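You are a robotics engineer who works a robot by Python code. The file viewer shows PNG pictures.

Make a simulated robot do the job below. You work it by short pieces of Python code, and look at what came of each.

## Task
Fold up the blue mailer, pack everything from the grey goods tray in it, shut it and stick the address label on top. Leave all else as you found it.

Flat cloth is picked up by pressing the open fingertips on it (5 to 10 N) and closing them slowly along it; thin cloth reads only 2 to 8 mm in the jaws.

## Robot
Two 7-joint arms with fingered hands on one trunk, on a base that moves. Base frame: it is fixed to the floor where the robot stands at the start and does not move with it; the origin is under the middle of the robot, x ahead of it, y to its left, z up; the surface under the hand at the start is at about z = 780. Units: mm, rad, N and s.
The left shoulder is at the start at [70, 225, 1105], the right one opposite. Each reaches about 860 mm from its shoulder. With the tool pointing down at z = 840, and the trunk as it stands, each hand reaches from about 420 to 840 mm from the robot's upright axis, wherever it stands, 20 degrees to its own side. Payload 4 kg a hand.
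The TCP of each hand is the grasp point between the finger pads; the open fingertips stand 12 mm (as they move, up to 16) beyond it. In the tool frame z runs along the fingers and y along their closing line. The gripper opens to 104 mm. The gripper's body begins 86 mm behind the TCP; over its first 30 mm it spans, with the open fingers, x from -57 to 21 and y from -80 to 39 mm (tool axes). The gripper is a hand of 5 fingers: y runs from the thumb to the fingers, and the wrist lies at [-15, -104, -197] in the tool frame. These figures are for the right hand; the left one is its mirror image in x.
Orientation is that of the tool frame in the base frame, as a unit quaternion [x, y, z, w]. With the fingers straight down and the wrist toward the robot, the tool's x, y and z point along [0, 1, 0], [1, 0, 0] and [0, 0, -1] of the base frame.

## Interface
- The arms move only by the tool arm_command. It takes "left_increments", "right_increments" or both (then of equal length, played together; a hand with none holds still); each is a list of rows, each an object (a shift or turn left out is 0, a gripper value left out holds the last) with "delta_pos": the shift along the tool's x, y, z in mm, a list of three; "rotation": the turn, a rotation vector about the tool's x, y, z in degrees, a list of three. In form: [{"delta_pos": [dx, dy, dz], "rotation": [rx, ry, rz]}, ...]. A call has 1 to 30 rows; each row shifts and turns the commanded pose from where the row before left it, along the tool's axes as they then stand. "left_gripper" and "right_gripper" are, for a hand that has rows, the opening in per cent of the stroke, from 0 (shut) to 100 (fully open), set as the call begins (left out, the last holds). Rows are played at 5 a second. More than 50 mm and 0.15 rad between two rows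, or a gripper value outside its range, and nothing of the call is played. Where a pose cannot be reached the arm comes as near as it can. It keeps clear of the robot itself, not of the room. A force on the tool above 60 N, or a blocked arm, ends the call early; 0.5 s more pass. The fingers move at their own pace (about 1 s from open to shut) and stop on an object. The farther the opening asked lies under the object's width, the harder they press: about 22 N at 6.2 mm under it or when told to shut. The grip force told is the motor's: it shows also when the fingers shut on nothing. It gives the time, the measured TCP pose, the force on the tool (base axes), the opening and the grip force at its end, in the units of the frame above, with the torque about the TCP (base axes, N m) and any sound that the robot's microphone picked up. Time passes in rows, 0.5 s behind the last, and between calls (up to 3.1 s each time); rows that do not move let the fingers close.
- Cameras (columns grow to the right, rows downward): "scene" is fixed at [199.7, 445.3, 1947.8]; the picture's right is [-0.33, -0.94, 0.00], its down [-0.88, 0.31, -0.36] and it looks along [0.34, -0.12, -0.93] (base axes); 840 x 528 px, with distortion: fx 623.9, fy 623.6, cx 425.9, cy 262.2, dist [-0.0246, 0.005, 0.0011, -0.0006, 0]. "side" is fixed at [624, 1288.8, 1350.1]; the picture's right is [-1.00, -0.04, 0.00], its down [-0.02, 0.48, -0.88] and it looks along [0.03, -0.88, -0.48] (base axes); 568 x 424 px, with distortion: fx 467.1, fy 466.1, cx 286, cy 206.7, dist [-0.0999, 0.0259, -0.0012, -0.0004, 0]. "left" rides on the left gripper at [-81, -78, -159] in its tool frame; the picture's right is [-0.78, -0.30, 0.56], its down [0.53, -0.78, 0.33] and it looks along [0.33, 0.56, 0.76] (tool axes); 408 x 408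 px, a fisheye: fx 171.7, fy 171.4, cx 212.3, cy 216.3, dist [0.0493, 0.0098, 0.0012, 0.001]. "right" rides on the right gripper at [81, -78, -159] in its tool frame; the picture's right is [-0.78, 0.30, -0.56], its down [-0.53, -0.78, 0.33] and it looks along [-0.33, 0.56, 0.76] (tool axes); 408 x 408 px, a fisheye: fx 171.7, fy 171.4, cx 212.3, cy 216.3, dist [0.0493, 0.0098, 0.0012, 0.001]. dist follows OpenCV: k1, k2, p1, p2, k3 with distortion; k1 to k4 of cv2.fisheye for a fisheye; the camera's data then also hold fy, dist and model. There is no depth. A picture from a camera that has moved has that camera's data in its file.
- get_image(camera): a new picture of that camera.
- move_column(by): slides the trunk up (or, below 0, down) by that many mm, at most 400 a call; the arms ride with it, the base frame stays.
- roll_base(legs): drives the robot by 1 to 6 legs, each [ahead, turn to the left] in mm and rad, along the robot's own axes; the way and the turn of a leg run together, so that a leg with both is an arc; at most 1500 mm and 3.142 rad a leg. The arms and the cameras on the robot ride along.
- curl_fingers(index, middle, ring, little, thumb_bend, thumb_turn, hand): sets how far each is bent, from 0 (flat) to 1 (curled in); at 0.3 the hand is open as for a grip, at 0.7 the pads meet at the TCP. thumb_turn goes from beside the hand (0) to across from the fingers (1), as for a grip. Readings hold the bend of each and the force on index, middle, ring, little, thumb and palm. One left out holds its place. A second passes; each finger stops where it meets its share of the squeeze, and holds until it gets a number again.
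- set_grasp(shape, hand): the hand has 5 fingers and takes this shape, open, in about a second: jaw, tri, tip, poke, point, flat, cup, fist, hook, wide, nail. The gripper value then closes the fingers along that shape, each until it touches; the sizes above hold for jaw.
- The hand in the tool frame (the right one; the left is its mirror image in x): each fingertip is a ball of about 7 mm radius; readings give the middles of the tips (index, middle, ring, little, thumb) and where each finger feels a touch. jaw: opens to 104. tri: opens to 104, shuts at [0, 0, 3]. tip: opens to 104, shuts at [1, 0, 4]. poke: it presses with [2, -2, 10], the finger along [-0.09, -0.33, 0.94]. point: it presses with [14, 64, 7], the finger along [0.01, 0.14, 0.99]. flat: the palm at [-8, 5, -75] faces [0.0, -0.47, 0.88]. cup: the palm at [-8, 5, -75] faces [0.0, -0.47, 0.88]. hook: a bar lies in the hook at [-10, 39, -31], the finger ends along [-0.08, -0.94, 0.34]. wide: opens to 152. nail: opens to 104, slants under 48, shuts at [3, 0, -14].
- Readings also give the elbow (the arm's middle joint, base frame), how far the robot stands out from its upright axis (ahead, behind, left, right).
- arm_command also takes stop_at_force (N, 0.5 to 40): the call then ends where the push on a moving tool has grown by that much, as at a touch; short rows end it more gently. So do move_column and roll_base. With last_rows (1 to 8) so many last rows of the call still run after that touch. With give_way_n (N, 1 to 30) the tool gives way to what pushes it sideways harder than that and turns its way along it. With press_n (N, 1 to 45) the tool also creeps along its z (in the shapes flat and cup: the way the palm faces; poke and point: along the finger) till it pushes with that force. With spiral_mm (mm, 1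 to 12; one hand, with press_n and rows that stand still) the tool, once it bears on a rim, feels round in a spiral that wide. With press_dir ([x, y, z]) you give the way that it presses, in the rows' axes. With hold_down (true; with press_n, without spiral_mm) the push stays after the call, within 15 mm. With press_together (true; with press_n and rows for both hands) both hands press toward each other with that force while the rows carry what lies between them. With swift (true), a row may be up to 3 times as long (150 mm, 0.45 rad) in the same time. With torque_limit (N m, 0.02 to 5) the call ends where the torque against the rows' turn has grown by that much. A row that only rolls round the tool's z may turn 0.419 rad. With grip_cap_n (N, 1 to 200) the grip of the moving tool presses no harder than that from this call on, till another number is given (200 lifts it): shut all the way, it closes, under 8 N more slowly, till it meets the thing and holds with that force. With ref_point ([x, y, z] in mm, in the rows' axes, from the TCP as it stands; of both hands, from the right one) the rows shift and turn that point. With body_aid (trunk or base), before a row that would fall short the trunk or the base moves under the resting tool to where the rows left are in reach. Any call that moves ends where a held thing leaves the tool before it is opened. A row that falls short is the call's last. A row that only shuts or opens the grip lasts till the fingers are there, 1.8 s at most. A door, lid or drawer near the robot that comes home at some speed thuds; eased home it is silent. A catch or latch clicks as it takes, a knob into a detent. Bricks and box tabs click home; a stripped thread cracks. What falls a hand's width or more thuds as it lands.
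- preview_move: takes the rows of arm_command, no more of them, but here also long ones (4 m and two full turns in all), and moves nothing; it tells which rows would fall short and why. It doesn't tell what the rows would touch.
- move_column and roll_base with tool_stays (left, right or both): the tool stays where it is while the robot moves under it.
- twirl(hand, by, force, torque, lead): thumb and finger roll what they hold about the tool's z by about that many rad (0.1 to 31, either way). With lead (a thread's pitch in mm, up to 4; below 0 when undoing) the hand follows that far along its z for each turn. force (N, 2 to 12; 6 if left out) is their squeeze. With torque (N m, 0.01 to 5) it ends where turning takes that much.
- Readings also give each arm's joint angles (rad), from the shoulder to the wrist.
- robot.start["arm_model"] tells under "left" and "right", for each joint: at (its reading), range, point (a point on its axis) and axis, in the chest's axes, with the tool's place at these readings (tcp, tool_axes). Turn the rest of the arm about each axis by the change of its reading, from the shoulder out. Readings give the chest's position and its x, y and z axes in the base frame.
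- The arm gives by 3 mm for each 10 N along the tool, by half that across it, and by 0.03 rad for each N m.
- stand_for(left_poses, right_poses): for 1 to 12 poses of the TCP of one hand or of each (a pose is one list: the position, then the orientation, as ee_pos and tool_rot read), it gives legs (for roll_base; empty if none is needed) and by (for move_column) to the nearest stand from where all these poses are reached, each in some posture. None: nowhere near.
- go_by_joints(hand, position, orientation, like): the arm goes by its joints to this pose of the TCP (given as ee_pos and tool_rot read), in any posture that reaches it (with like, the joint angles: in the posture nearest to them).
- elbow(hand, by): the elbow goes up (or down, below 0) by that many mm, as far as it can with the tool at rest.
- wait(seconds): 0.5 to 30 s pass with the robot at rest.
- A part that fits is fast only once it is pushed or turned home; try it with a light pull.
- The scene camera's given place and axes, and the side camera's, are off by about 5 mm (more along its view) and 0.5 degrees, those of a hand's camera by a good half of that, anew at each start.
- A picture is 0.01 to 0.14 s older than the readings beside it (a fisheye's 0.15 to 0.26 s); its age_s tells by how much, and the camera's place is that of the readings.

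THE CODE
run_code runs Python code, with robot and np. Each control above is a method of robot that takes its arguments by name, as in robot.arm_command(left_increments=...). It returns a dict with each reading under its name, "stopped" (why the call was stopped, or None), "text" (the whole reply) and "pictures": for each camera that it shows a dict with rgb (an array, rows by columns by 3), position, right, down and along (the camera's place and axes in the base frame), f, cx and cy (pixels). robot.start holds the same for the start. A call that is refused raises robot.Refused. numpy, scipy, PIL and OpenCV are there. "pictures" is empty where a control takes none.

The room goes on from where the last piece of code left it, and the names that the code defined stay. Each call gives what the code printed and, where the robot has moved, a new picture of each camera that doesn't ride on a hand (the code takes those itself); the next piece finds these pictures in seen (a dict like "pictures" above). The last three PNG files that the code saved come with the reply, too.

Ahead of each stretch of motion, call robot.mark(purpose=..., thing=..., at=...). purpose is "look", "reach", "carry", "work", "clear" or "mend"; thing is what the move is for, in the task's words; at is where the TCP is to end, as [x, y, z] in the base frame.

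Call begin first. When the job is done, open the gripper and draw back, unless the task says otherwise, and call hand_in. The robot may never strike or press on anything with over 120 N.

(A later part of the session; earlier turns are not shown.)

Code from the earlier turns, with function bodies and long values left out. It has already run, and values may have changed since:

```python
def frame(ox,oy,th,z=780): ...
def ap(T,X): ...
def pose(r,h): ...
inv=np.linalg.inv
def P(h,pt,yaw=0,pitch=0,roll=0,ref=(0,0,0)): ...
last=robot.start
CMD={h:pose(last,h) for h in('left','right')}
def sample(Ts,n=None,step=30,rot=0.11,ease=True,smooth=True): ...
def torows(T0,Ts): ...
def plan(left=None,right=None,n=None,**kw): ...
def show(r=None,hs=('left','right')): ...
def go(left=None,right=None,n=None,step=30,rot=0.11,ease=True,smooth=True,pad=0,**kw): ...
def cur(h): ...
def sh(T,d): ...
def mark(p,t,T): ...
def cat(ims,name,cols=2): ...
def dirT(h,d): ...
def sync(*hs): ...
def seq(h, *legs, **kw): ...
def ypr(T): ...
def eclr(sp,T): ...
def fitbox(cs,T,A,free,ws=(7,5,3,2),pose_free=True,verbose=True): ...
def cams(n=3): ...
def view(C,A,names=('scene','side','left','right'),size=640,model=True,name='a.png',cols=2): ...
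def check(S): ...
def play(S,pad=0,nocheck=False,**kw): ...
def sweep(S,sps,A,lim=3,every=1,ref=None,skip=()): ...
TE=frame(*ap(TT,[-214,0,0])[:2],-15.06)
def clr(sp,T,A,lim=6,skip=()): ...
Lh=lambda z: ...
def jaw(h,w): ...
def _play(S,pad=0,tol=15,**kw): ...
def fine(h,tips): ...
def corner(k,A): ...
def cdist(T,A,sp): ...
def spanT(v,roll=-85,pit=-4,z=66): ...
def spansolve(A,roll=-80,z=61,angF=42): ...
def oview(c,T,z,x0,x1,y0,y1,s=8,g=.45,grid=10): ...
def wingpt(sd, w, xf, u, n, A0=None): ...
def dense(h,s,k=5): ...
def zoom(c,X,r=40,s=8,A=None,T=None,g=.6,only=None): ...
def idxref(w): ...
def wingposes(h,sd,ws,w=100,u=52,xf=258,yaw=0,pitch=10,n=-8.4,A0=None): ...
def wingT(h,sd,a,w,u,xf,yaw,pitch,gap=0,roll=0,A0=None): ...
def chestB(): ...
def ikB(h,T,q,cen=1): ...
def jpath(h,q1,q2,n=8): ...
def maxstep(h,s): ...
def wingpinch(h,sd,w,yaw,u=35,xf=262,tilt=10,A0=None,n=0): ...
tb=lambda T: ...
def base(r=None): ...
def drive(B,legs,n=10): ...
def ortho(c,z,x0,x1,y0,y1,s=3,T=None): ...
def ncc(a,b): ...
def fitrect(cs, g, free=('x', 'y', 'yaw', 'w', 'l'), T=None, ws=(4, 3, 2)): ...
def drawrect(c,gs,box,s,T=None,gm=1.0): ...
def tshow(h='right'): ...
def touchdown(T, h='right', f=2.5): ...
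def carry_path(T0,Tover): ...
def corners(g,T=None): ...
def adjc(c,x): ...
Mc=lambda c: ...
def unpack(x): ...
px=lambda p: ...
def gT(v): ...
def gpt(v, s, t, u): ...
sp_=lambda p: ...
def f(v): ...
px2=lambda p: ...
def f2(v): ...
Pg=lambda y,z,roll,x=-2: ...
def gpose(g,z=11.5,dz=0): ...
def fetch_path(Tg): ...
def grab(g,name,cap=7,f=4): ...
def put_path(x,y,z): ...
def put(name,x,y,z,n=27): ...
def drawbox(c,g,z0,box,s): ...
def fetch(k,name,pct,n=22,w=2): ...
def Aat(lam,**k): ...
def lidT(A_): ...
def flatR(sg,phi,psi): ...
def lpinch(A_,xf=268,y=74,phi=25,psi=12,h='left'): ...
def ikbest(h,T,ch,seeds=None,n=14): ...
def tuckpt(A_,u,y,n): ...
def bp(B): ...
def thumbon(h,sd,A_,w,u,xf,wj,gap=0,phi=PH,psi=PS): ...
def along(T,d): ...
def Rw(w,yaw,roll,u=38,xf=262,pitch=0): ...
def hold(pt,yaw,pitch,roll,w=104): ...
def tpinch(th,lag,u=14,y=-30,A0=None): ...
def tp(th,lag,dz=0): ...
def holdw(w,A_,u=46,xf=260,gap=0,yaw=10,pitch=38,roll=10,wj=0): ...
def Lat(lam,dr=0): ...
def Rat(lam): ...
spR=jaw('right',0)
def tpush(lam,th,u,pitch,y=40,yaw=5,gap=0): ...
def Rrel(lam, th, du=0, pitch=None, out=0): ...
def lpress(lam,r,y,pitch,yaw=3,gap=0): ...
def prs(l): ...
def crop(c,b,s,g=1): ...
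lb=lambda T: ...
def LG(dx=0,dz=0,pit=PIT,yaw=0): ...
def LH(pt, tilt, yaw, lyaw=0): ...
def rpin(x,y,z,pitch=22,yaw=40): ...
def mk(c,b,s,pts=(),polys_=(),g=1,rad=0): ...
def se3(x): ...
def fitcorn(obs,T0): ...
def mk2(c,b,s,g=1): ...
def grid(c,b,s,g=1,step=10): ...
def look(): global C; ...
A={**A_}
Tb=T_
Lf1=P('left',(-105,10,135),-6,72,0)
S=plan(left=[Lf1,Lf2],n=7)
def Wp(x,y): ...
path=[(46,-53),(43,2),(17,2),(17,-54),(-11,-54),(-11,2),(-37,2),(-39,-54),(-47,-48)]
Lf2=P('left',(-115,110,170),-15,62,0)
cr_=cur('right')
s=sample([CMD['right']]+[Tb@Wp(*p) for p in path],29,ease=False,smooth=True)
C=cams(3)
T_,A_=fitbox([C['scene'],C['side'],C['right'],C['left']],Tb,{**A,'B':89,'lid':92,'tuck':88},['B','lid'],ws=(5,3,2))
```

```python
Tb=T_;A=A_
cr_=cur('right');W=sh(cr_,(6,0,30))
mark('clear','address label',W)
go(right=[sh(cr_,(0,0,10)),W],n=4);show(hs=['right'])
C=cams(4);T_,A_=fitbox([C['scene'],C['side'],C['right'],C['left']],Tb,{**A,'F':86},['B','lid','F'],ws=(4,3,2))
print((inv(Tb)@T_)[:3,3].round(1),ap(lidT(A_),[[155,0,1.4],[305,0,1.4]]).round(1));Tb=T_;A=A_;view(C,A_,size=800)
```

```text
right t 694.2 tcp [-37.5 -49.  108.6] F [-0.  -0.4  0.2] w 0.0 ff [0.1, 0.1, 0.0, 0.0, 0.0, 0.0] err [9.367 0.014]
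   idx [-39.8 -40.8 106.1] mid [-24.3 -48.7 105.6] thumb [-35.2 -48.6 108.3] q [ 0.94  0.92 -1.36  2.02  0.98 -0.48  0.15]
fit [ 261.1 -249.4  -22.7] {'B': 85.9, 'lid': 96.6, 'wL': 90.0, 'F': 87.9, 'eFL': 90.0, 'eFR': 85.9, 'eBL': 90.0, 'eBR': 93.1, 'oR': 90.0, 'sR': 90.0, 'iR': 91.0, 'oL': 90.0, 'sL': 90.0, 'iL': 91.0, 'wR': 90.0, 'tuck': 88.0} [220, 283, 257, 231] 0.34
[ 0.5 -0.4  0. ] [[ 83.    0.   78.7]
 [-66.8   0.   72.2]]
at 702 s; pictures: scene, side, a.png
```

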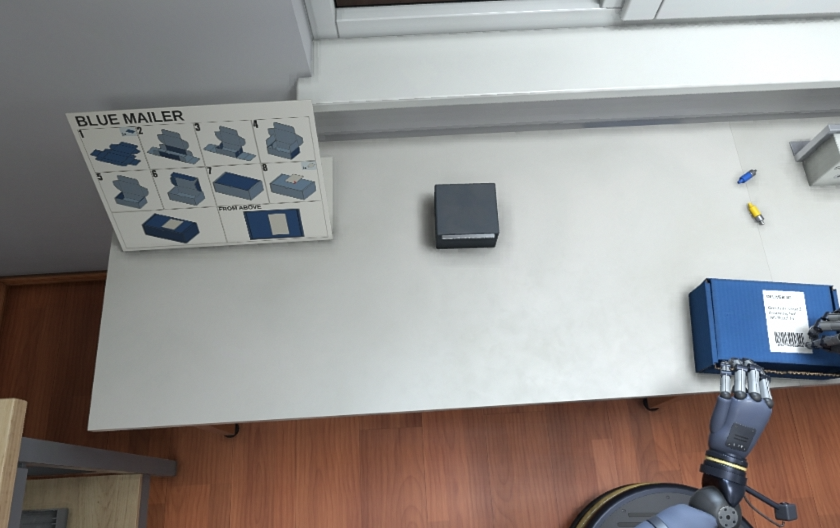

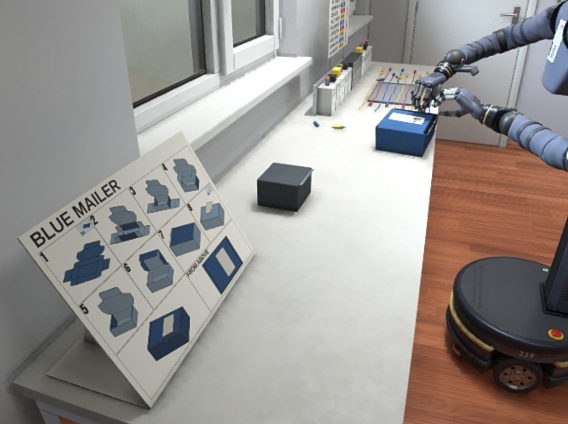

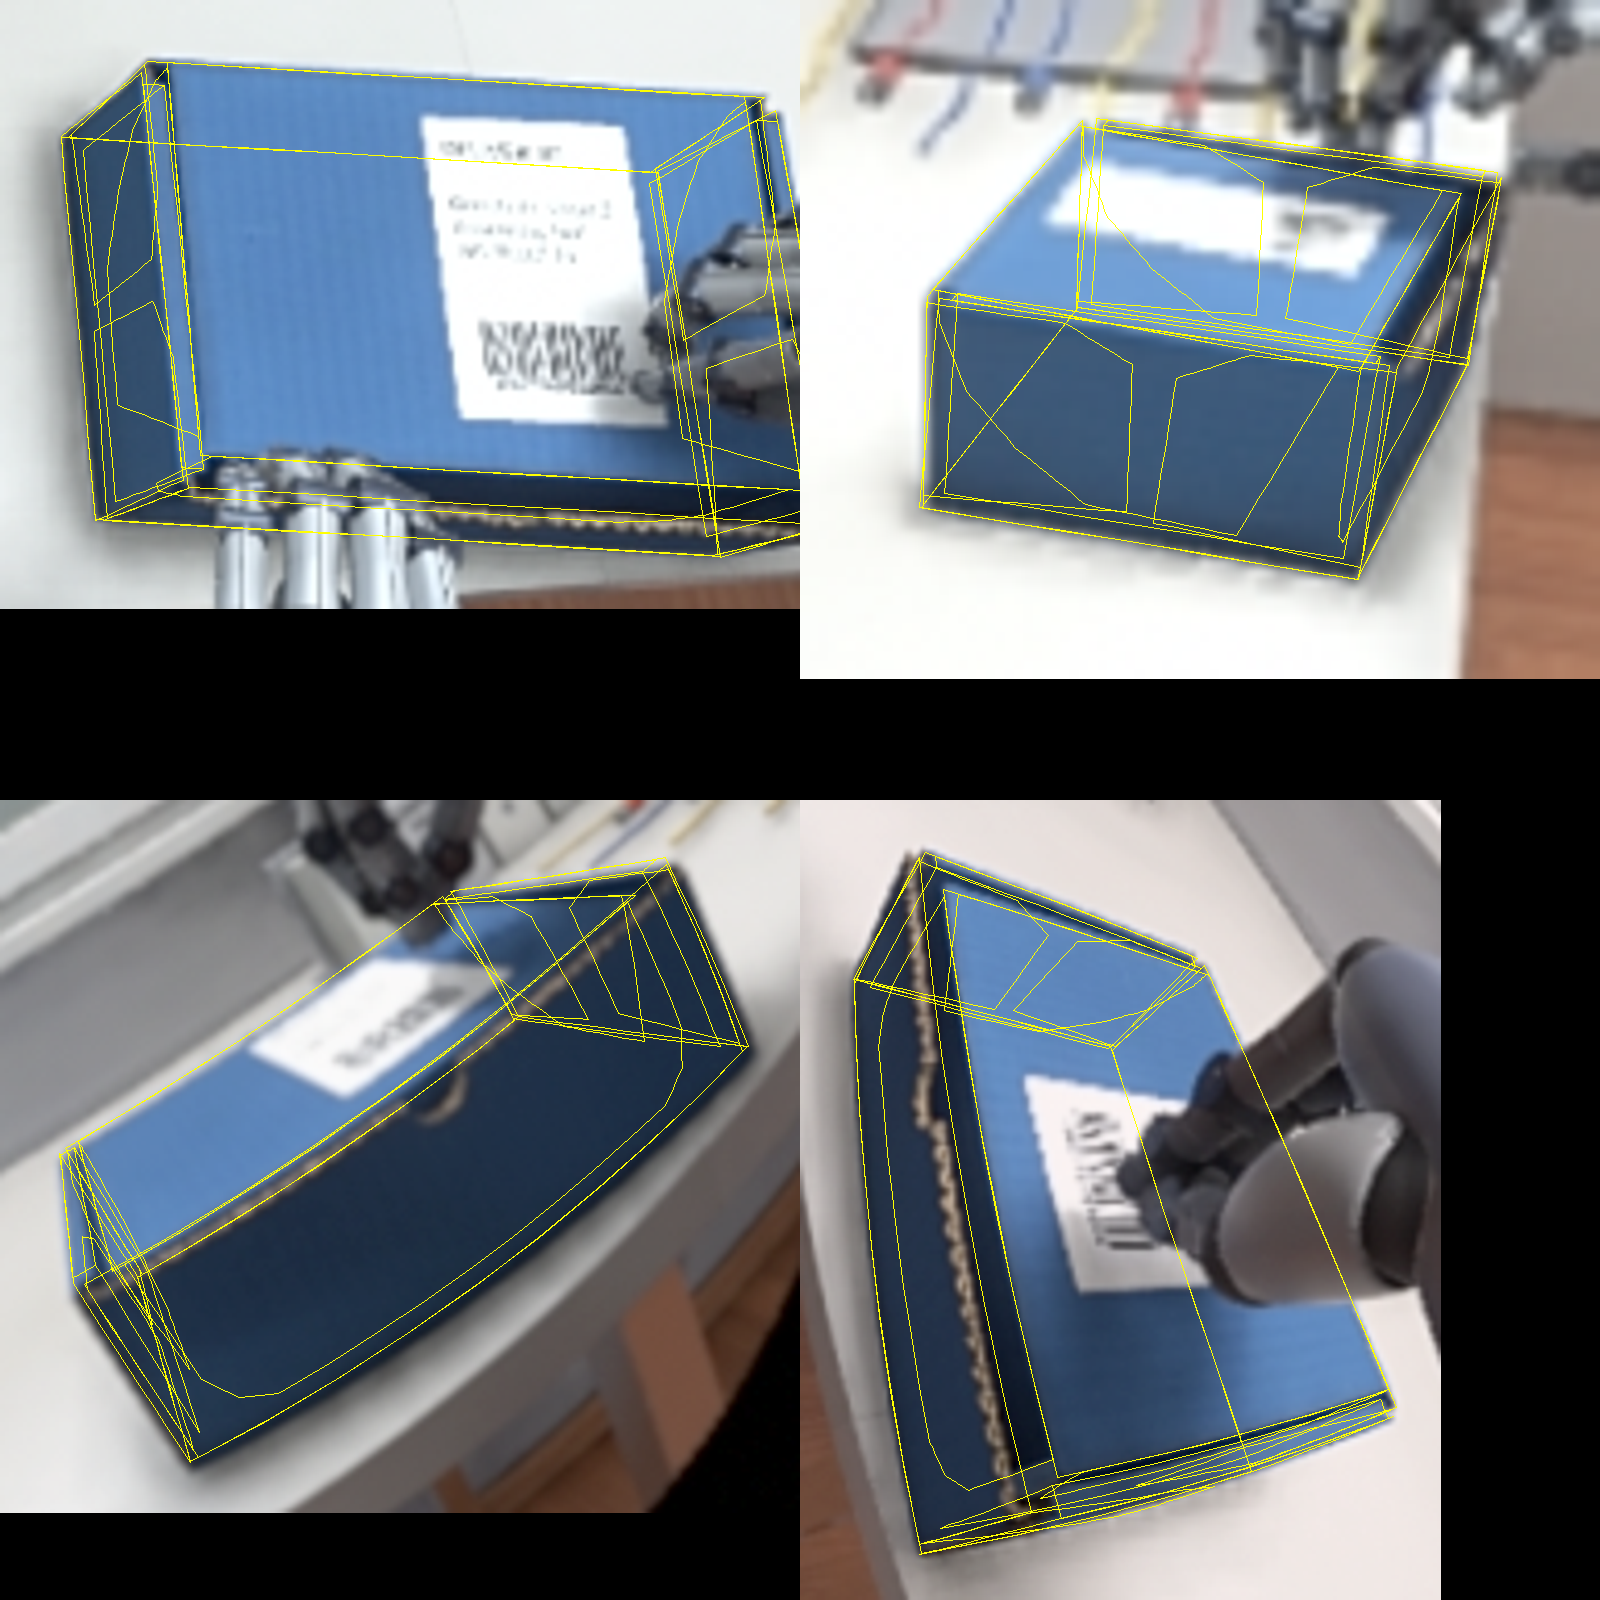

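```python
sync('left','right');A['F']=86
print(cur('left')[:3,3].round(),ypr(cur('left')),cur('right')[:3,3].round(),ypr(cur('right')))
def Rb(x,z,y=8,yaw=78,pitch=20,roll=10): return P('right',(x,y,z),yaw,pitch,roll,ref=(6,4,4.5))
def Lp(x,z=58,y=-6,yaw=-22,pitch=55): return P('left',(x,y,z),yaw,pitch,0,ref=(0,2,3))
for roll in (-10,0,10):
    T=Rb(92,64,roll=roll);print(roll,clr(spR,T,A,10))
for x in (-108,-98): print(clr(jaw('left',0),Lp(x),A,12),eclr(jaw('left',0),Lp(x)))
Rw_=[Rb(20,125,-25,70,20,4),Rb(98,112,2),Rb(114,92),Rb(114,64)]
Lw_=[Lp(-125,120,70,-20,58),Lp(-122,75,10),Lp(-110)]
S=plan(left=Lw_,right=Rw_,n=12);print(check(S))
sweep(S,{'left':jaw('left',8),'right':spR},A,lim=8)
print(robot.preview_move(left_increments=torows(CMD['left'],S['left']+[Tb@Lp(-60)]),right_increments=torows(CMD['right'],S['right']+[S['right'][-1]]))['text'].split('\n')[0])
print('right tip on table',(inv(TE)@Tb@Rw_[-1])[:3,3].round(),eclr(spR,Rw_[-1]))
```

```text
[-112.  112.  166.] [-15.  62.  -0.] [-38. -49. 108.] [62. 20.  0.]
-10 {'idx2/B': -1.4, 'idx3/B': -1.3, 'th2/B': -4.2, 'th3/B': -3.2, 'idx2/lid': -1.4, 'idx3/lid': -1.2, 'th2/lid': -4.2, 'th3/lid': -3.2}
0 {'idx2/B': 1.7, 'idx3/B': 1.0, 'th2/B': -1.6, 'th3/B': -0.6, 'idx2/lid': 1.7, 'idx3/lid': 1.0, 'th2/lid': -1.6, 'th3/lid': -0.6}
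10 {'idx2/B': 4.7, 'idx3/B': 2.2, 'th2/B': 0.9, 'th3/B': 1.9, 'idx2/lid': 4.7, 'idx3/lid': 3.4, 'th2/lid': 0.9, 'th3/lid': 1.9}
{'mid2/F': 9.7, 'mid3/F': 9.9, 'ring2/F': 5.9, 'ring3/F': 5.4, 'lit3/F': 8.7} (45, 'th3')
{'idx2/F': 11.1, 'idx3/F': 6.9, 'mid2/F': -0.0, 'mid3/F': -0.1, 'ring2/F': -3.0, 'ring3/F': -4.5, 'lit2/F': 7.1, 'lit3/F': -1.3, 'ring3/lid': 11.1, 'ring3/tuck': 10.7} (43, 'th3')
(True, 'every row is in reach')
11 ('left', [-113.0, -5.0, 58.0], {'ring2/F': 7.1, 'ring3/F': 5.1}, (43, 'th3'))
every row is in reach
right tip on table [ 219. -164.   66.] (53, 'th3')
at 706 s; pictures: scene, side
```

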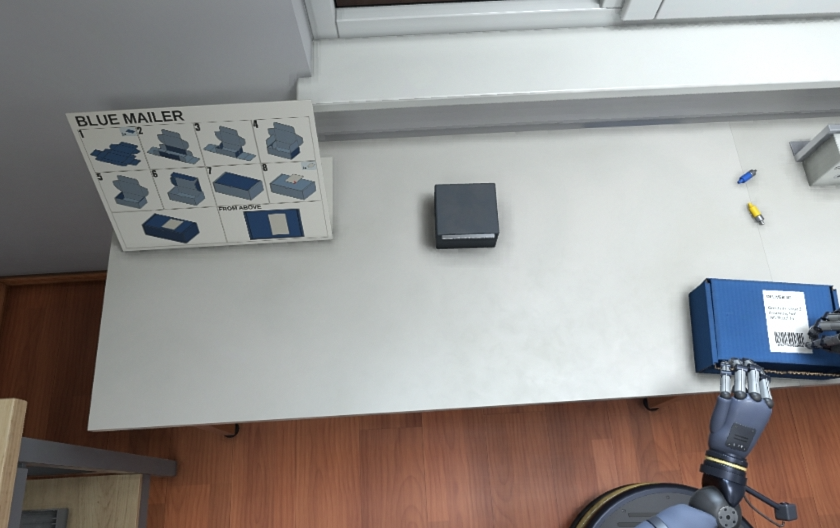

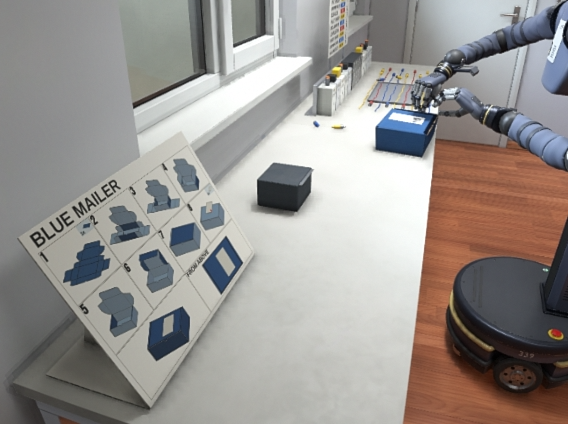

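```python
Rw_=[Rb(20,125,-25,70,20,4),Rb(98,112,2,82),Rb(114,92,8,86),Rb(114,65,8,86)]
Lw_=[Lp(-127,120,70,-18,58),Lp(-124,75,10,-18),Lp(-112,58,-8,-18)]
S=plan(left=Lw_,right=Rw_,n=12);print(check(S))
mark('mend','blue mailer walls',Lw_[-1])
play(S,left_gripper=0,grip_cap_n=12);show()
cl=cur('left');W=sh(cl,(52,0,0))
mark('mend','blue mailer walls',W)
play({'left':seq('left',([W],11),ease=False)},stop_at_force=9);show()
C=cams(3);dx=(inv(Tb)@pose(last,'left'))[0,3]-cl[0,3];print(dx)
T_,A_=fitbox([C['scene'],C['side'],C['right'],C['left']],Tb@frame(min(max(dx-14,0),29),0,0),{**A,'F':89,'B':90,'lid':92},['B','lid','F'],ws=(7,5,3,2))
print((inv(Tb)@T_)[:3,3].round(1),ap(lidT(A_),[[155,0,1.4],[305,0,1.4]]).round(1));Told=Tb;Tb=T_;view(C,A_,size=800)
```

```text
(True, 'every row is in reach')
left t 712.1 tcp [-115.6   -8.6   60. ] F [-0.1  0.5 -0.1] w 0.0 ff [0.0, 0.0, 0.0, 0.0, 0.0, 0.0] err [2.579 0.007]
   idx [-111.7  -16.4   60.9] mid [-107.9    0.5   60.7] thumb [-115.2   -7.7   56.8] q [-0.03  0.46 -1.09  1.96  1.65  0.76 -1.47]
right t 712.1 tcp [118.6   1.4  68.1] F [ 0.9 -0.8 -0.7] w 0.0 ff [0.0, 0.1, 0.0, 0.0, 0.0, 0.0] err [2.125 0.007]
   idx [112.7   7.9  66.6] mid [129.8   7.2  63.2] thumb [120.4   2.7  67.4] q [ 1.12  0.19 -1.17  0.55  2.12 -1.17 -1.37]
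  | left_touch: [-, -, [31.3, 5.8, 3.3], -, -]
left t 715.3 tcp [-63.3  -7.3  60.1] F [-4.6  0.4  2.5] w 0.0 ff [0.0, 0.1, 3.3, 0.0, 0.0, 0.0] err [2.052 0.007]
   idx [-59.5 -15.   61. ] mid [-55.7   1.9  60.8] thumb [-63.   -6.3  56.9] q [ 0.08  0.42 -1.05  1.86  1.73  0.7  -1.46]
right t 715.3 tcp [119.2   1.1  68.6] F [ 3.   0.1 -0.4] w 0.0 ff [0.0, 0.0, 0.0, 0.1, 0.0, 0.1] err [2.329 0.005]
   idx [113.3   7.6  67.1] mid [130.4   6.9  63.7] thumb [121.    2.4  67.9] q [ 1.12  0.19 -1.16  0.54  2.12 -1.18 -1.38]
52.081408594862694
fit [ 285.8 -262.7  -25. ] {'B': 88.9, 'lid': 90.9, 'wL': 90.0, 'F': 93.7, 'eFL': 90.0, 'eFR': 85.9, 'eBL': 90.0, 'eBR': 93.1, 'oR': 90.0, 'sR': 90.0, 'iR': 91.0, 'oL': 90.0, 'sL': 90.0, 'iL': 91.0, 'wR': 90.0, 'tuck': 88.0} [228, 270, 163, 96] 0.35
[27.8 -2.7  0. ] [[ 79.    0.   78.9]
 [-71.    0.   79.4]]
at 721 s; pictures: scene, side, a.png
```

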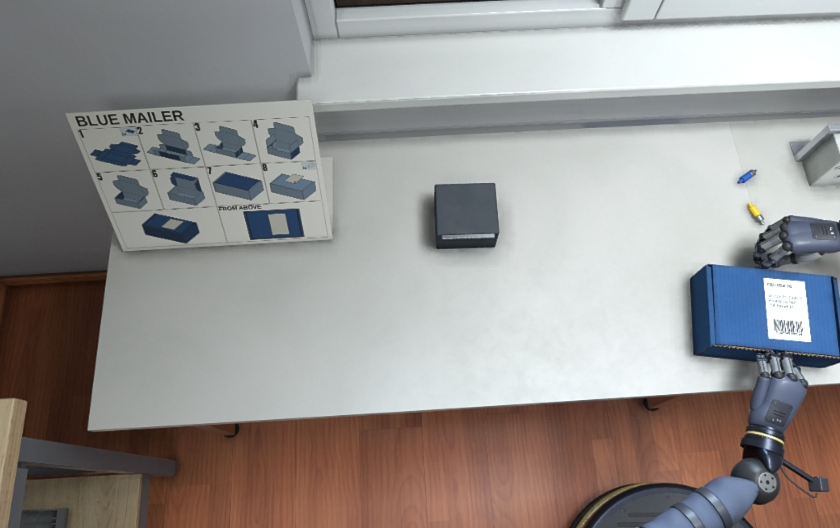

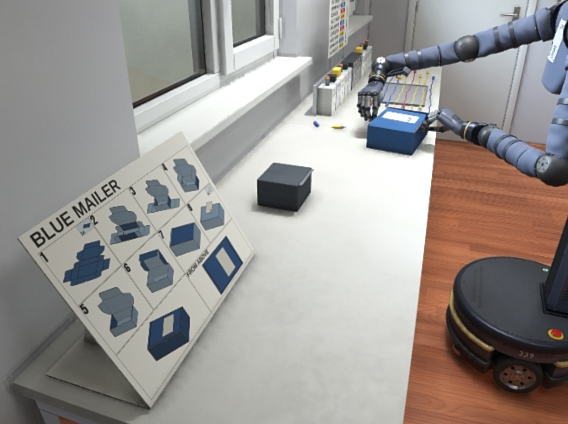

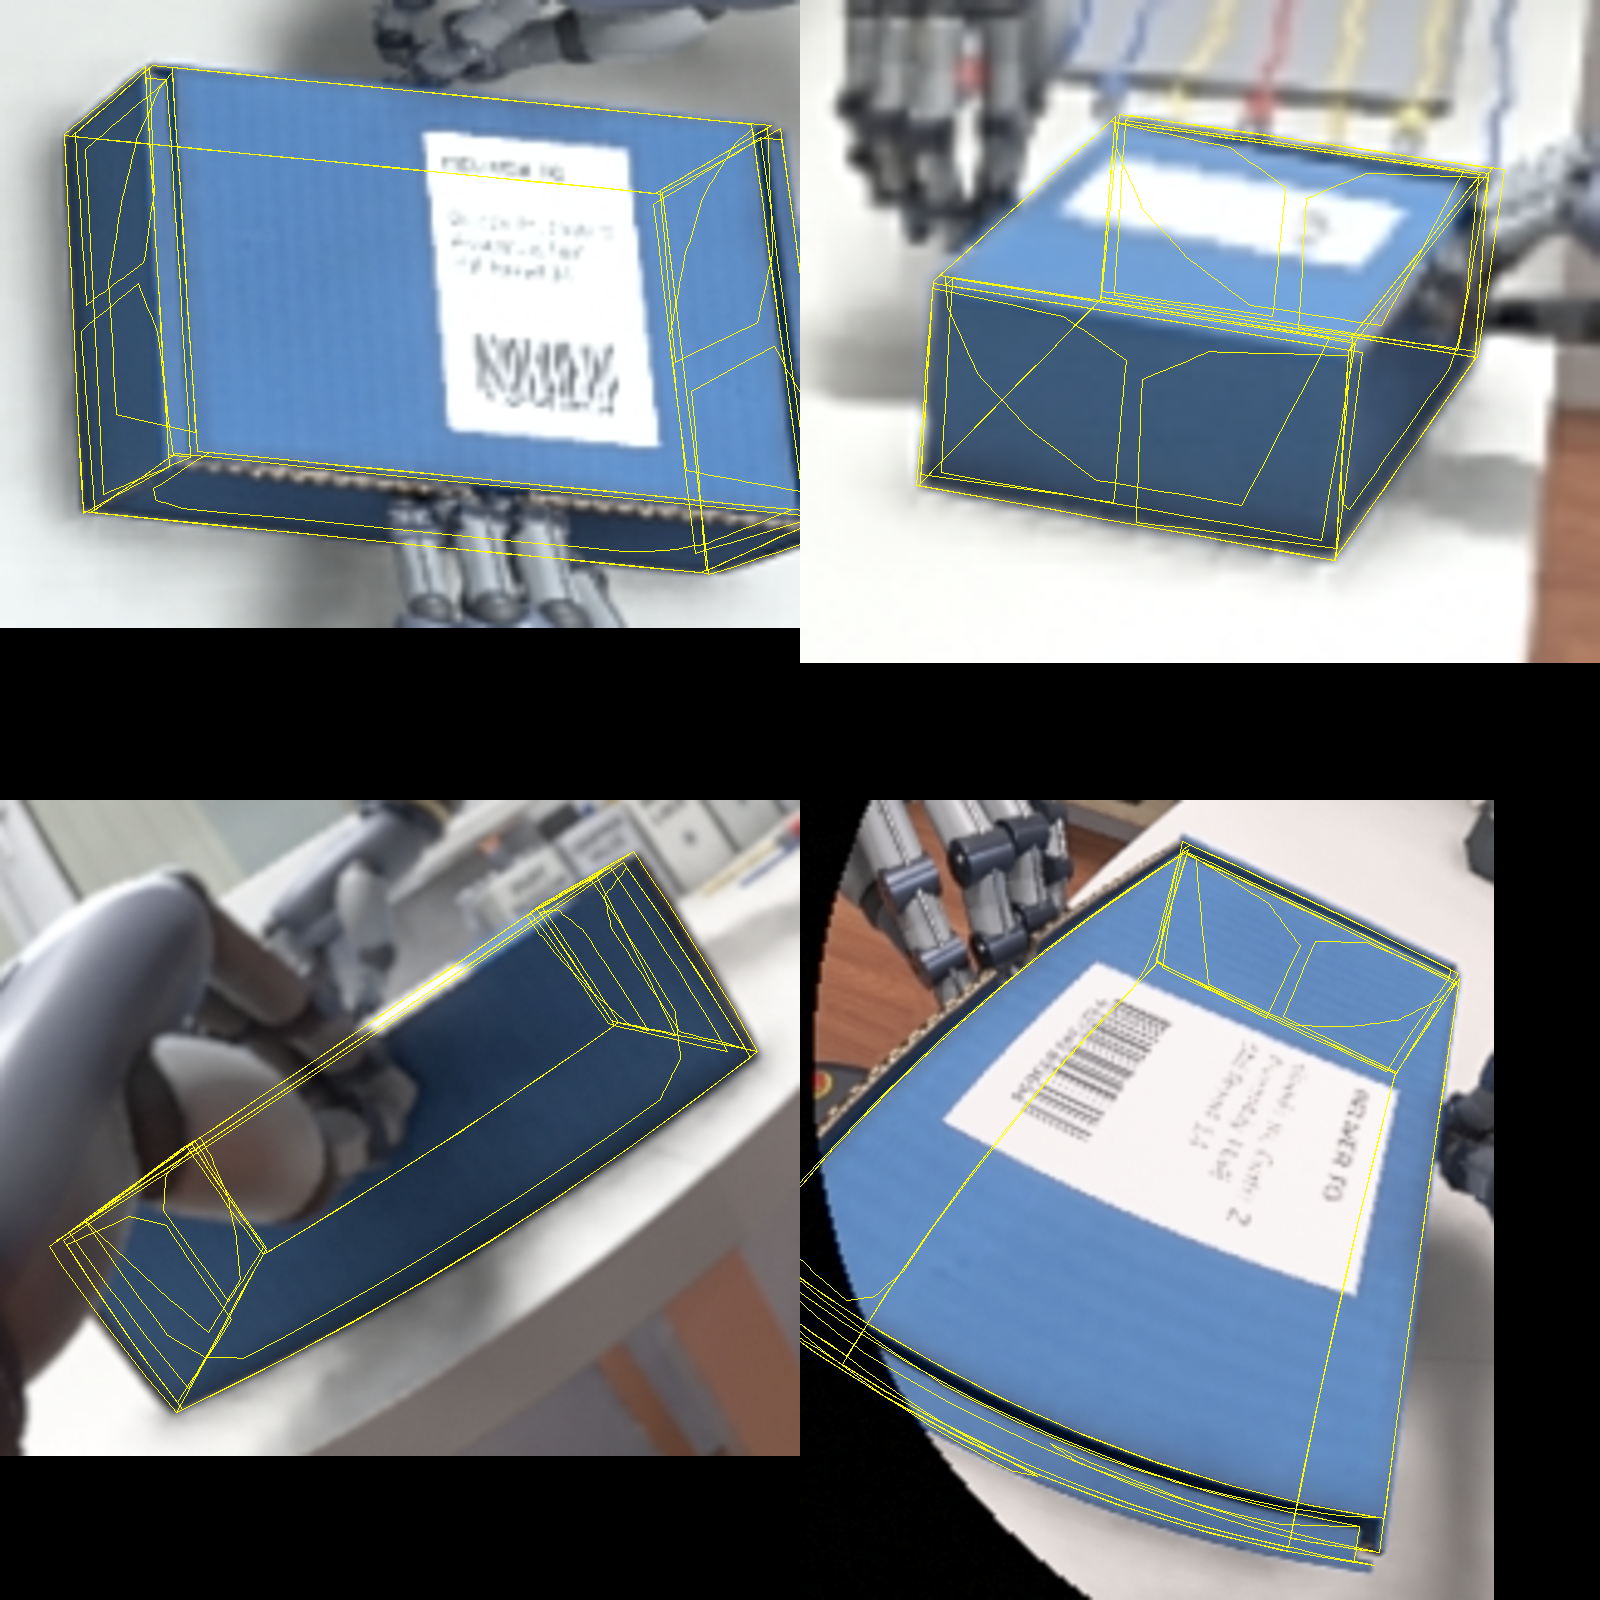

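```python
A=A_;cl=cur('left');W=sh(cl,(7,0,0))
mark('mend','blue mailer walls',W)
play({'left':seq('left',([W],4),ease=False)},stop_at_force=6,pad=2);show()
C=cams(3)
T_,A_=fitbox([C['scene'],C['side'],C['right'],C['left']],Tb@frame(3,0,0),{**A,'F':91,'B':90,'lid':91},['B','lid'],ws=(5,3,2))
print((inv(Tb)@T_)[:3,3].round(1),ap(lidT(A_),[[155,0,1.4],[305,0,1.4]]).round(1));Tb=T_;A=A_;view(C,A_,size=800,model=False)
```

```text
| left_mean force: [-8.15, 3.72, 2.53]
  | left_touch: [-, -, [32.6, 4.7, 2.7], -, -]
  | right_mean force: [6.22, -2.7, -0.55]
left t 723.7 tcp [-86.7  -8.9  60.7] F [-8.6 -0.8  2.4] w 0.0 ff [0.0, 0.0, 5.3, 0.0, 0.0, 0.0] err [3.918 0.01 ]
   idx [-82.5 -16.5  61.6] mid [-82.4   1.8  60. ] thumb [-86.9  -9.2  56.9] q [ 0.08  0.41 -1.05  1.85  1.74  0.7  -1.47]
right t 723.7 tcp [93.6  8.1 69.3] F [ 5.4  1.  -1.6] w 0.0 ff [0.1, 0.0, 0.0, 0.0, 0.0, 0.0] err [3.122 0.007]
   idx [87.5 14.4 67.8] mid [104.6  14.3  64.4] thumb [95.4  9.4 68.6] q [ 1.13  0.19 -1.16  0.54  2.12 -1.17 -1.38]
fit [ 289.1 -264.6  -25.1] {'B': 90.6, 'lid': 89.1, 'wL': 90.0, 'F': 91.0, 'eFL': 90.0, 'eFR': 85.9, 'eBL': 90.0, 'eBR': 93.1, 'oR': 90.0, 'sR': 90.0, 'iR': 91.0, 'oL': 90.0, 'sL': 90.0, 'iL': 91.0, 'wR': 90.0, 'tuck': 88.0} [226, 268, 165, 91] 0.36
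[ 3.8 -0.3  0. ] [[ 76.7   0.   78.9]
 [-73.3   0.   79.7]]
at 730 s; pictures: scene, side, a.png
```

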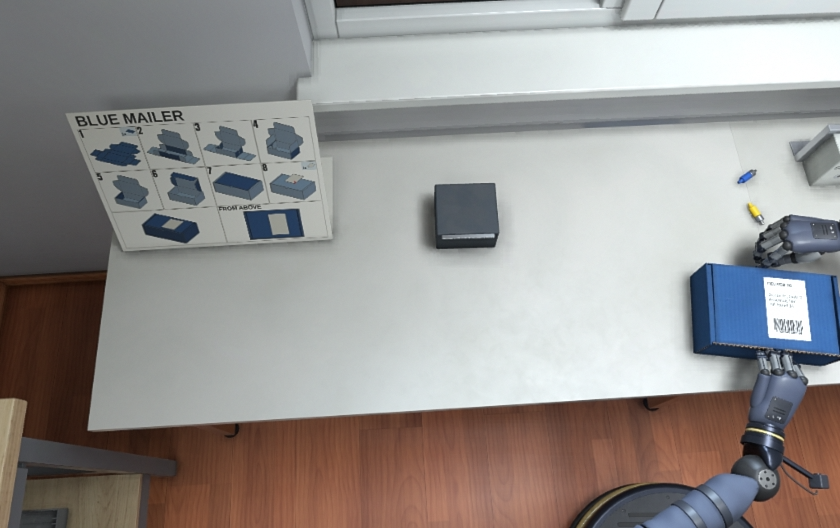

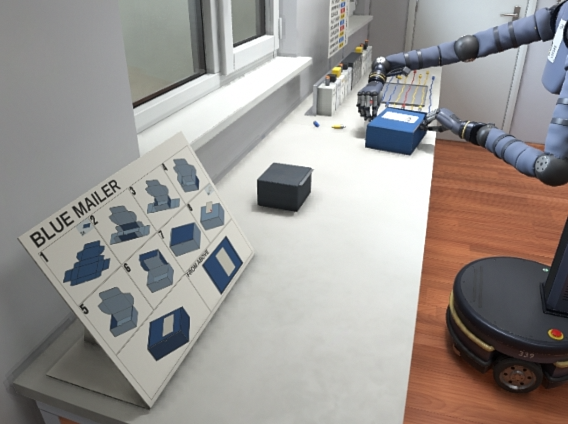

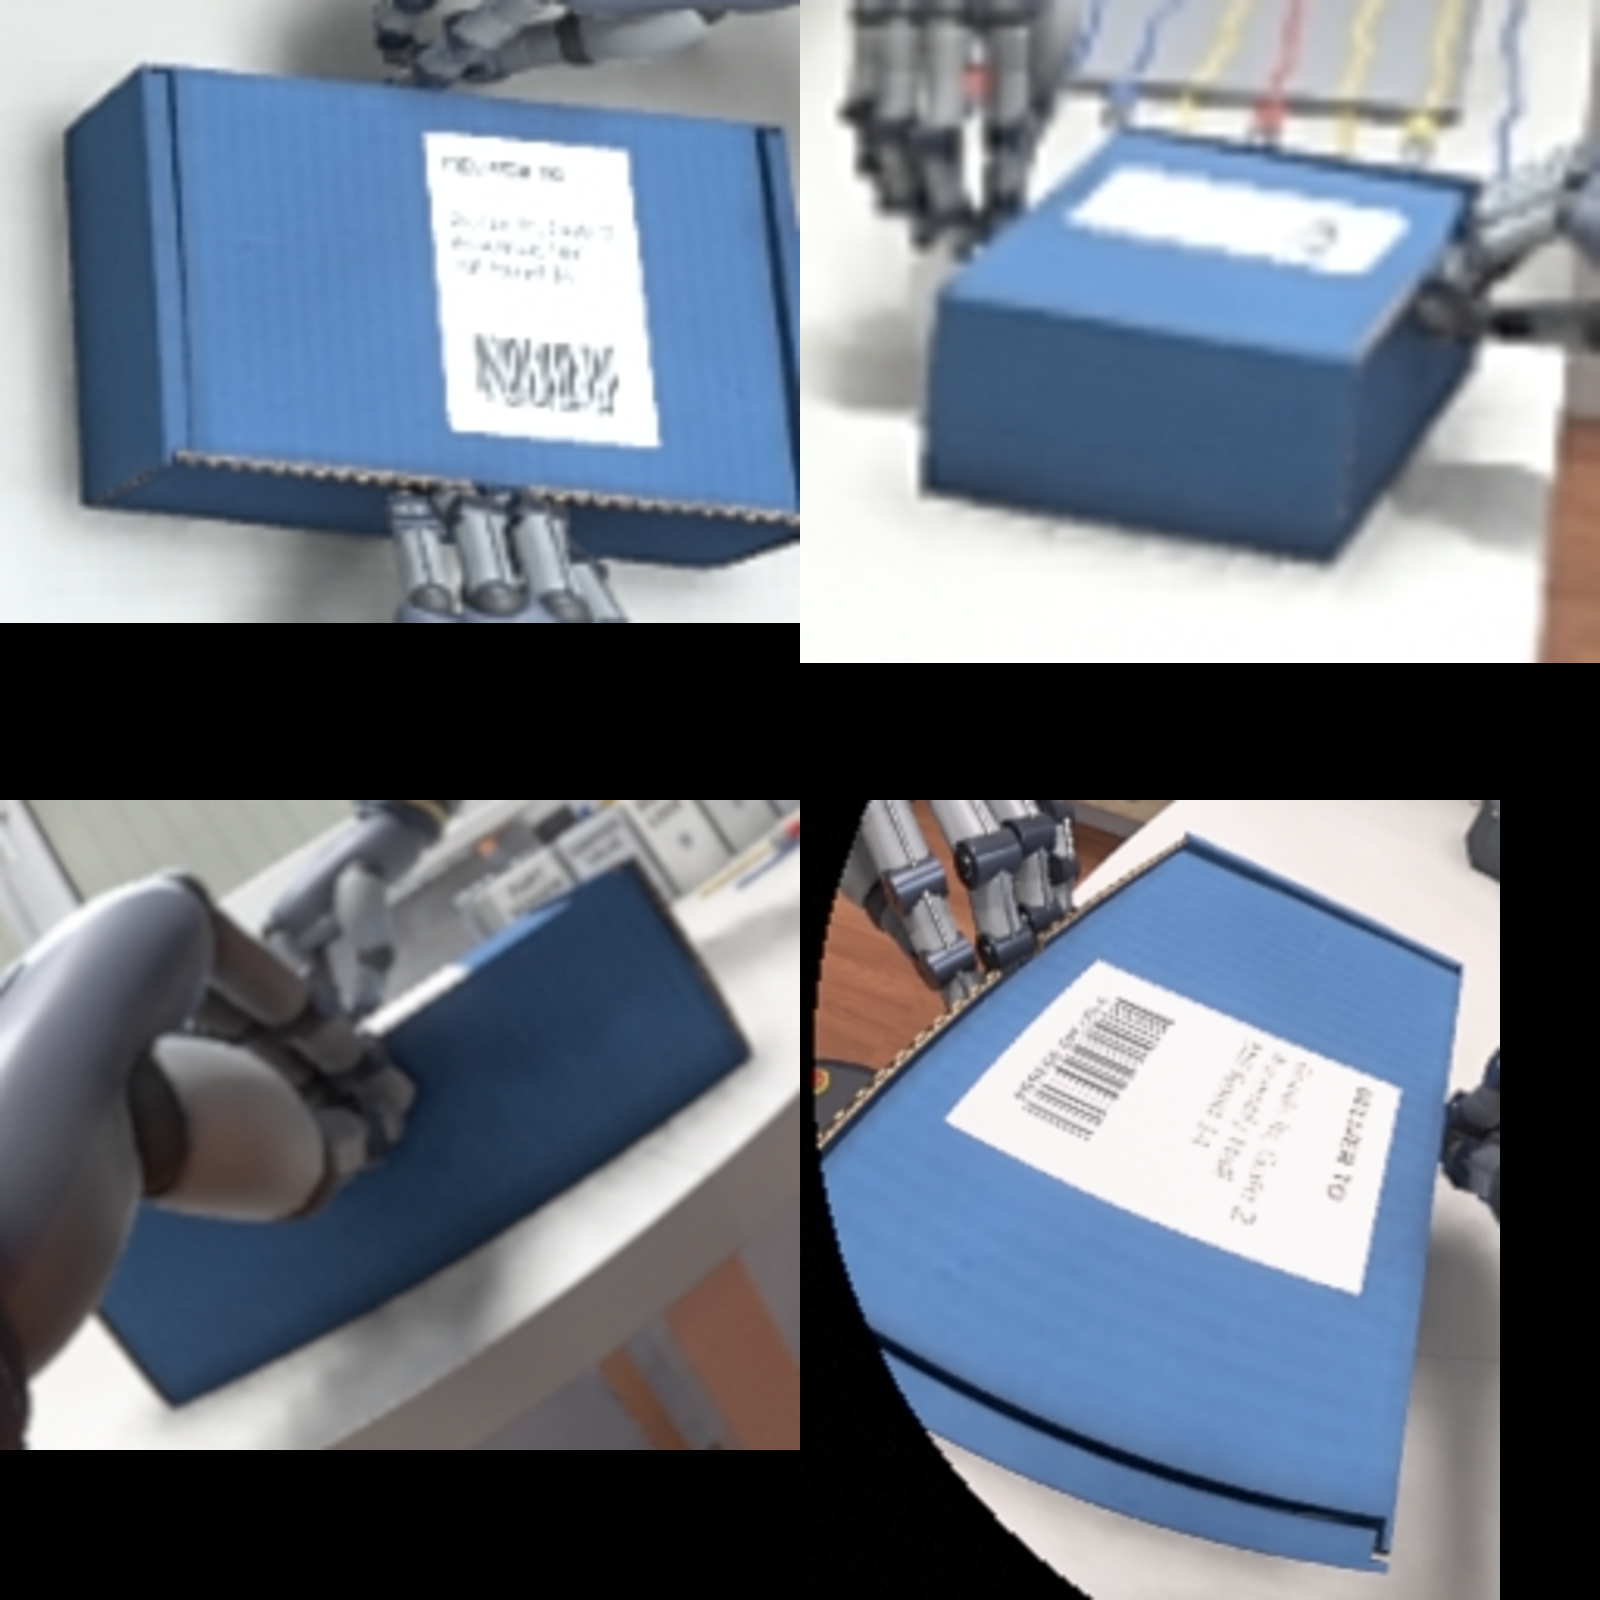

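```python
cl=cur('left');cr_=cur('right')
Lw_=[sh(cl,(-18,0,0)),sh(cl,(-42,25,40))];Rw_=[sh(cr_,(10,0,2)),sh(cr_,(10,-8,62))]
S=plan(left=Lw_,right=Rw_,n=6);print(check(S))
mark('clear','blue mailer',Lw_[-1])
play(S);show()
C=cams(4)
T_,A_=fitbox([C['scene'],C['side'],C['right'],C['left']],Tb,{**A,'F':89},['B','lid','F'],ws=(5,3,2))
print((inv(Tb)@T_)[:3,3].round(1),ap(lidT(A_),[[155,0,1.4],[305,0,1.4]]).round(1));Tb=T_;A=A_;view(C,A_,size=800,model=False)
```

```text
(True, 'every row is in reach')
left t 733.9 tcp [-128.9   15.6  100.2] F [ 0.7 -0.9 -0.2] w 0.0 ff [0.0, 0.1, 0.0, 0.0, 0.0, 0.1] err [2.771 0.006]
   idx [-124.7    8.   101.1] mid [-122.5   25.7   99.7] thumb [-129.2   16.9   96.6] q [ 0.01  0.54 -1.04  2.09  1.83  0.74 -1.59]
right t 733.9 tcp [ 97.7   1.7 129.6] F [0.  0.7 0. ] w 0.0 ff [0.0, 0.1, 0.0, 0.1, 0.0, 0.0] err [1.069 0.006]
   idx [ 91.5   8.  128.1] mid [108.6   8.  124.7] thumb [ 99.4   3.1 128.9] q [ 1.21  0.27 -1.21  0.68  2.15 -1.19 -1.25]
fit [ 289.4 -264.9  -25.2] {'B': 91.7, 'lid': 89.1, 'wL': 90.0, 'F': 89.5, 'eFL': 90.0, 'eFR': 85.9, 'eBL': 90.0, 'eBR': 93.1, 'oR': 90.0, 'sR': 90.0, 'iR': 91.0, 'oL': 90.0, 'sL': 90.0, 'iL': 91.0, 'wR': 90.0, 'tuck': 88.0} [268, 303, 210, 191] 0.41
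[ 0.5 -0.2  0. ] [[ 75.2   0.   78.9]
 [-74.8   0.   76.8]]
at 742 s; pictures: scene, side, a.png
```

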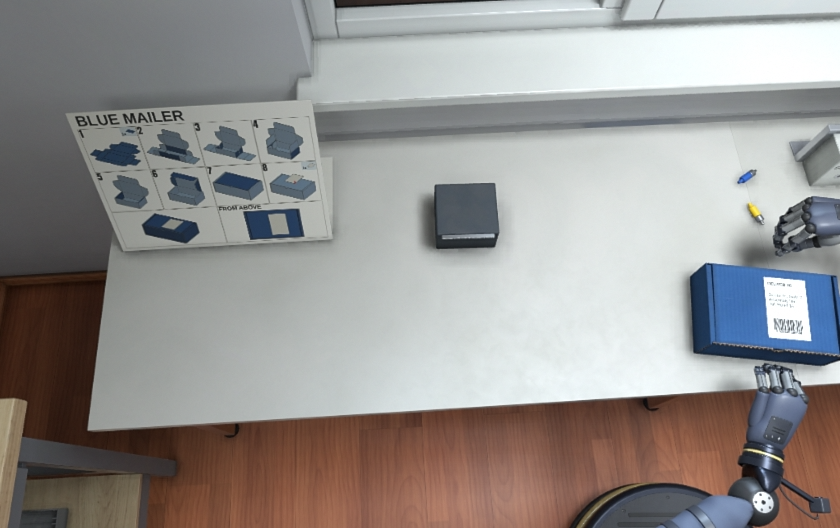

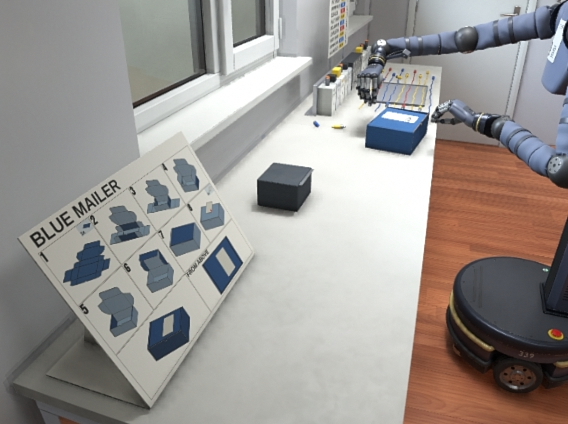

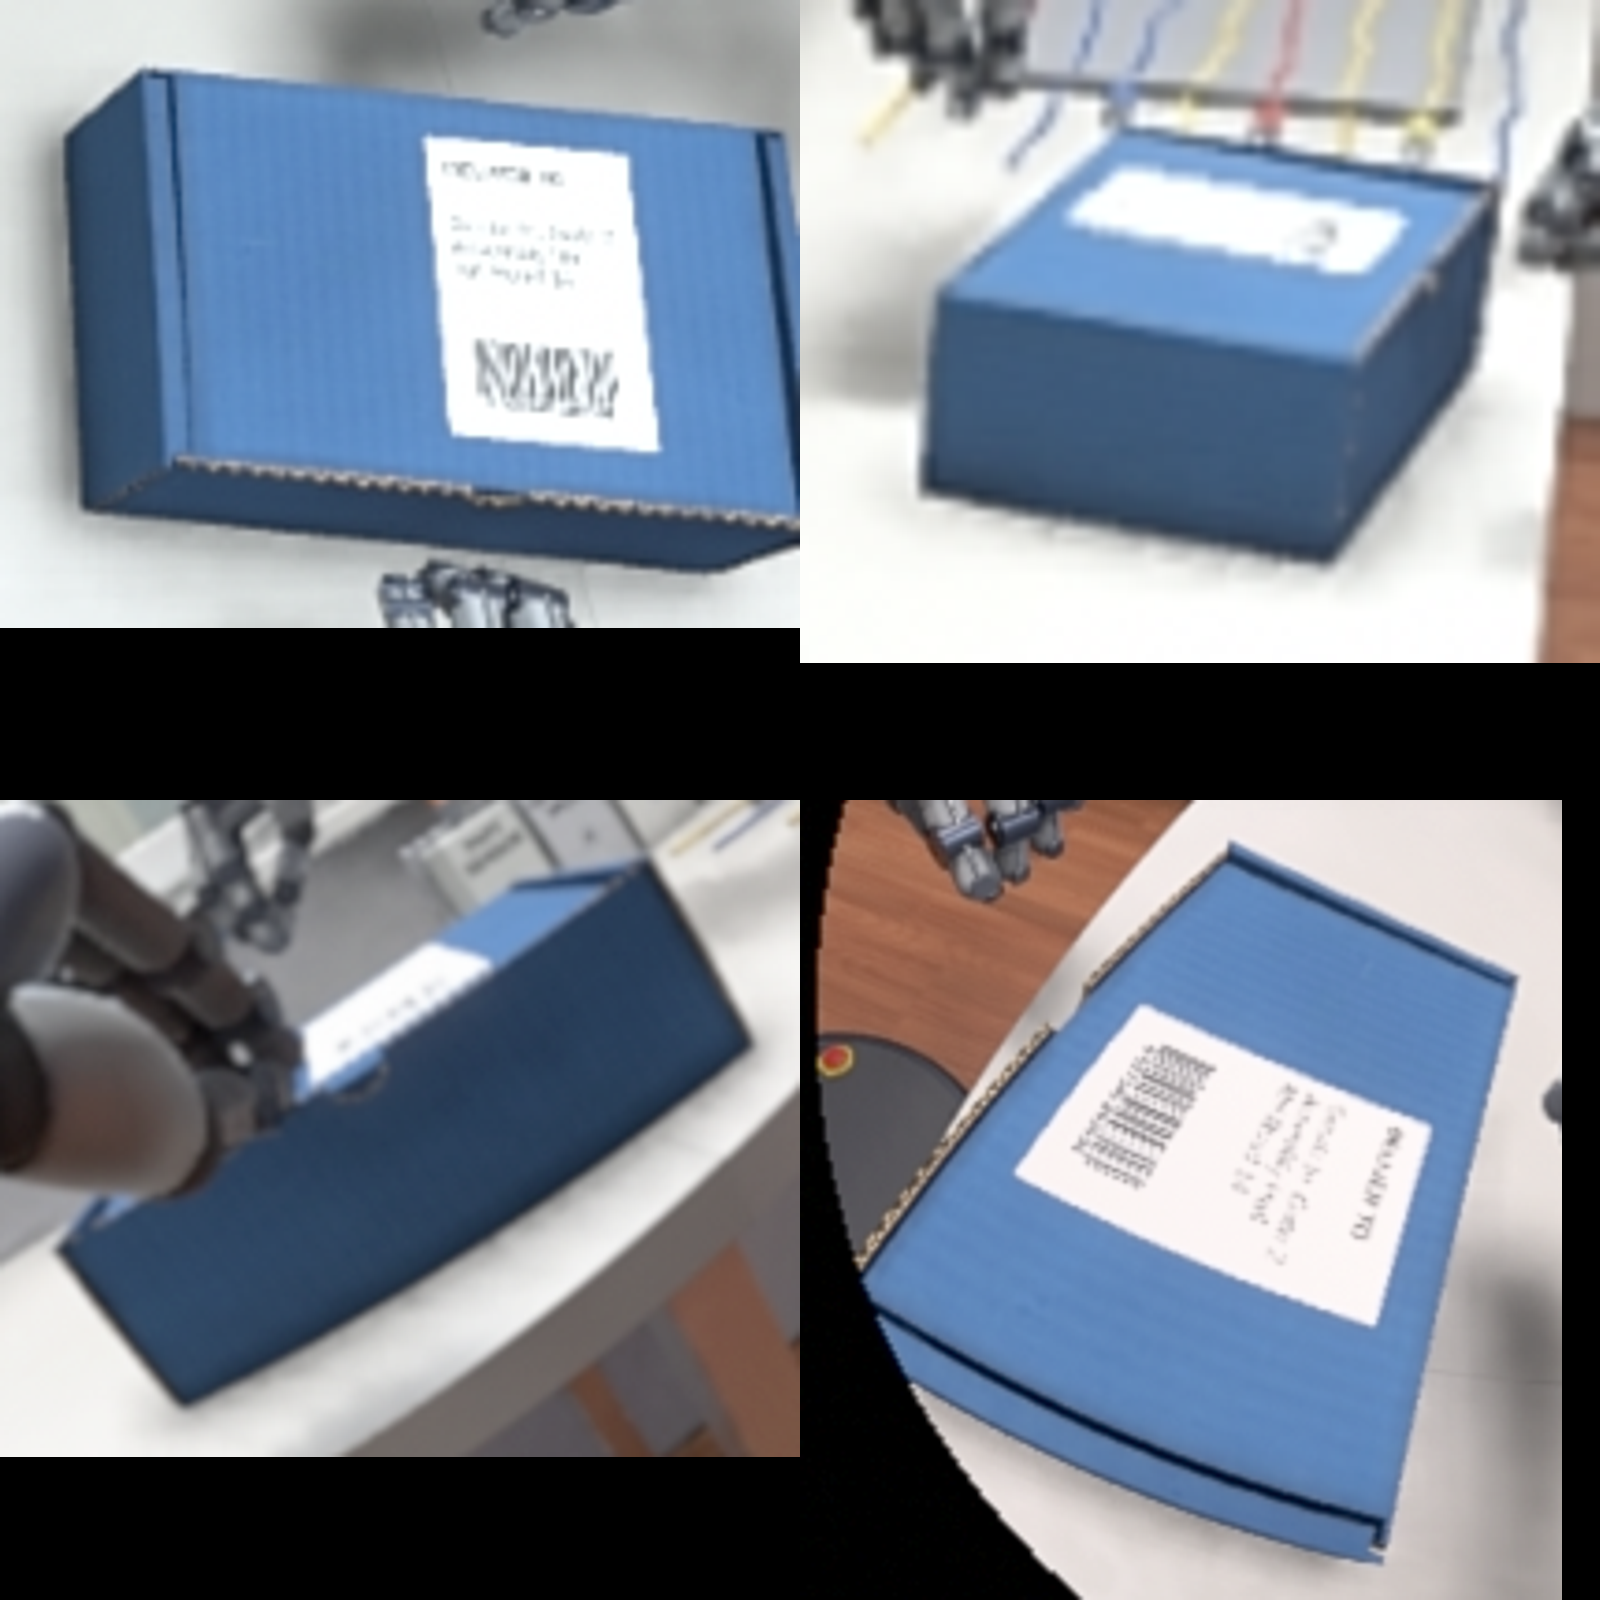

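```python
sync('left','right')
Lw_=[P('left',(-125,80,165),-18,54,0),P('left',(-95,220,230),-10,48,0)]
Rw_=[P('right',(80,-50,195),72,22,6),P('right',(-30,-215,250),25,32,0)]
S=plan(left=Lw_,right=Rw_,n=12);print(check(S))
sweep(S,{'left':jaw('left',104),'right':jaw('right',104)},A,lim=12)
mark('clear','blue mailer',Lw_[-1])
play(S,left_gripper=100,right_gripper=100);show()
C=cams(4)
T_,A_=fitbox([C['scene'],C['side'],C['right'],C['left']],Tb,A,['B','lid'],ws=(4,3,2))
print(ap(lidT(A_),[[155,0,1.4],[305,0,1.4]]).round(1),ap(inv(TE)@T_,[[-80,122,0],[-80,-122,0]]).round())
g=fitrect([C['scene']],dict(x=2,y=-22,yaw=1,w=114,l=76,z=80),free=('x','y','yaw'),T=T_)
S0=robot.start['pictures']
cat([crop(C['left'],(0,0,408,408),2),crop(C['right'],(0,0,408,408),2),crop(C['side'],(300,40,470,180),4.8),crop(S0['side'],(300,40,470,180),4.8)],'a.png',2)
cat([crop(C['scene'],(400,100,840,420),2),crop(S0['scene'],(400,100,840,420),2)],'b.png',2)
```

```text
(True, 'every row is in reach')
left t 748.5 tcp [-93.8 218.8 228.5] F [-0.  -0.1  0. ] w 103.1 ff [0.0, 0.1, 0.0, 0.1, 0.0, 0.0] err [2.238 0.004]
   idx [-55.8 205.6 265.8] mid [-50.5 222.1 269.3] thumb [-131.6  226.3  182.7] q [ 0.18  1.27 -0.7   2.44  2.6   0.75 -1.55]
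right t 748.5 tcp [ -28.3 -215.6  252.2] F [-0.3 -0.4 -0.8] w 98.3 ff [0.0, 0.0, 0.0, 0.1, 0.0, 0.0] err [2.857 0.008]
   idx [  14.8 -188.2  280.3] mid [  23.1 -204.2  280.5] thumb [ -72.5 -235.8  219.3] q [ 0.92  1.42 -1.13  2.39  0.28 -0.68  1.22]
fit [ 289.7 -264.6  -25.1] {'B': 91.0, 'lid': 91.6, 'wL': 90.0, 'F': 89.5, 'eFL': 90.0, 'eFR': 85.9, 'eBL': 90.0, 'eBR': 93.1, 'oR': 90.0, 'sR': 90.0, 'iR': 91.0, 'oL': 90.0, 'sL': 90.0, 'iL': 91.0, 'wR': 90.0, 'tuck': 88.0} [169, 282, 282, 198] 0.45
[[ 76.1   0.   78.9]
 [-73.7   0.   72.1]] [[  74.  -23.    0.]
 [  32. -263.    0.]]
{'x': 2.2, 'y': -21.8, 'yaw': -0.0, 'w': 114, 'l': 76, 'z': 80} [60]
at 748 s; pictures: scene, side, a.png, b.png
```

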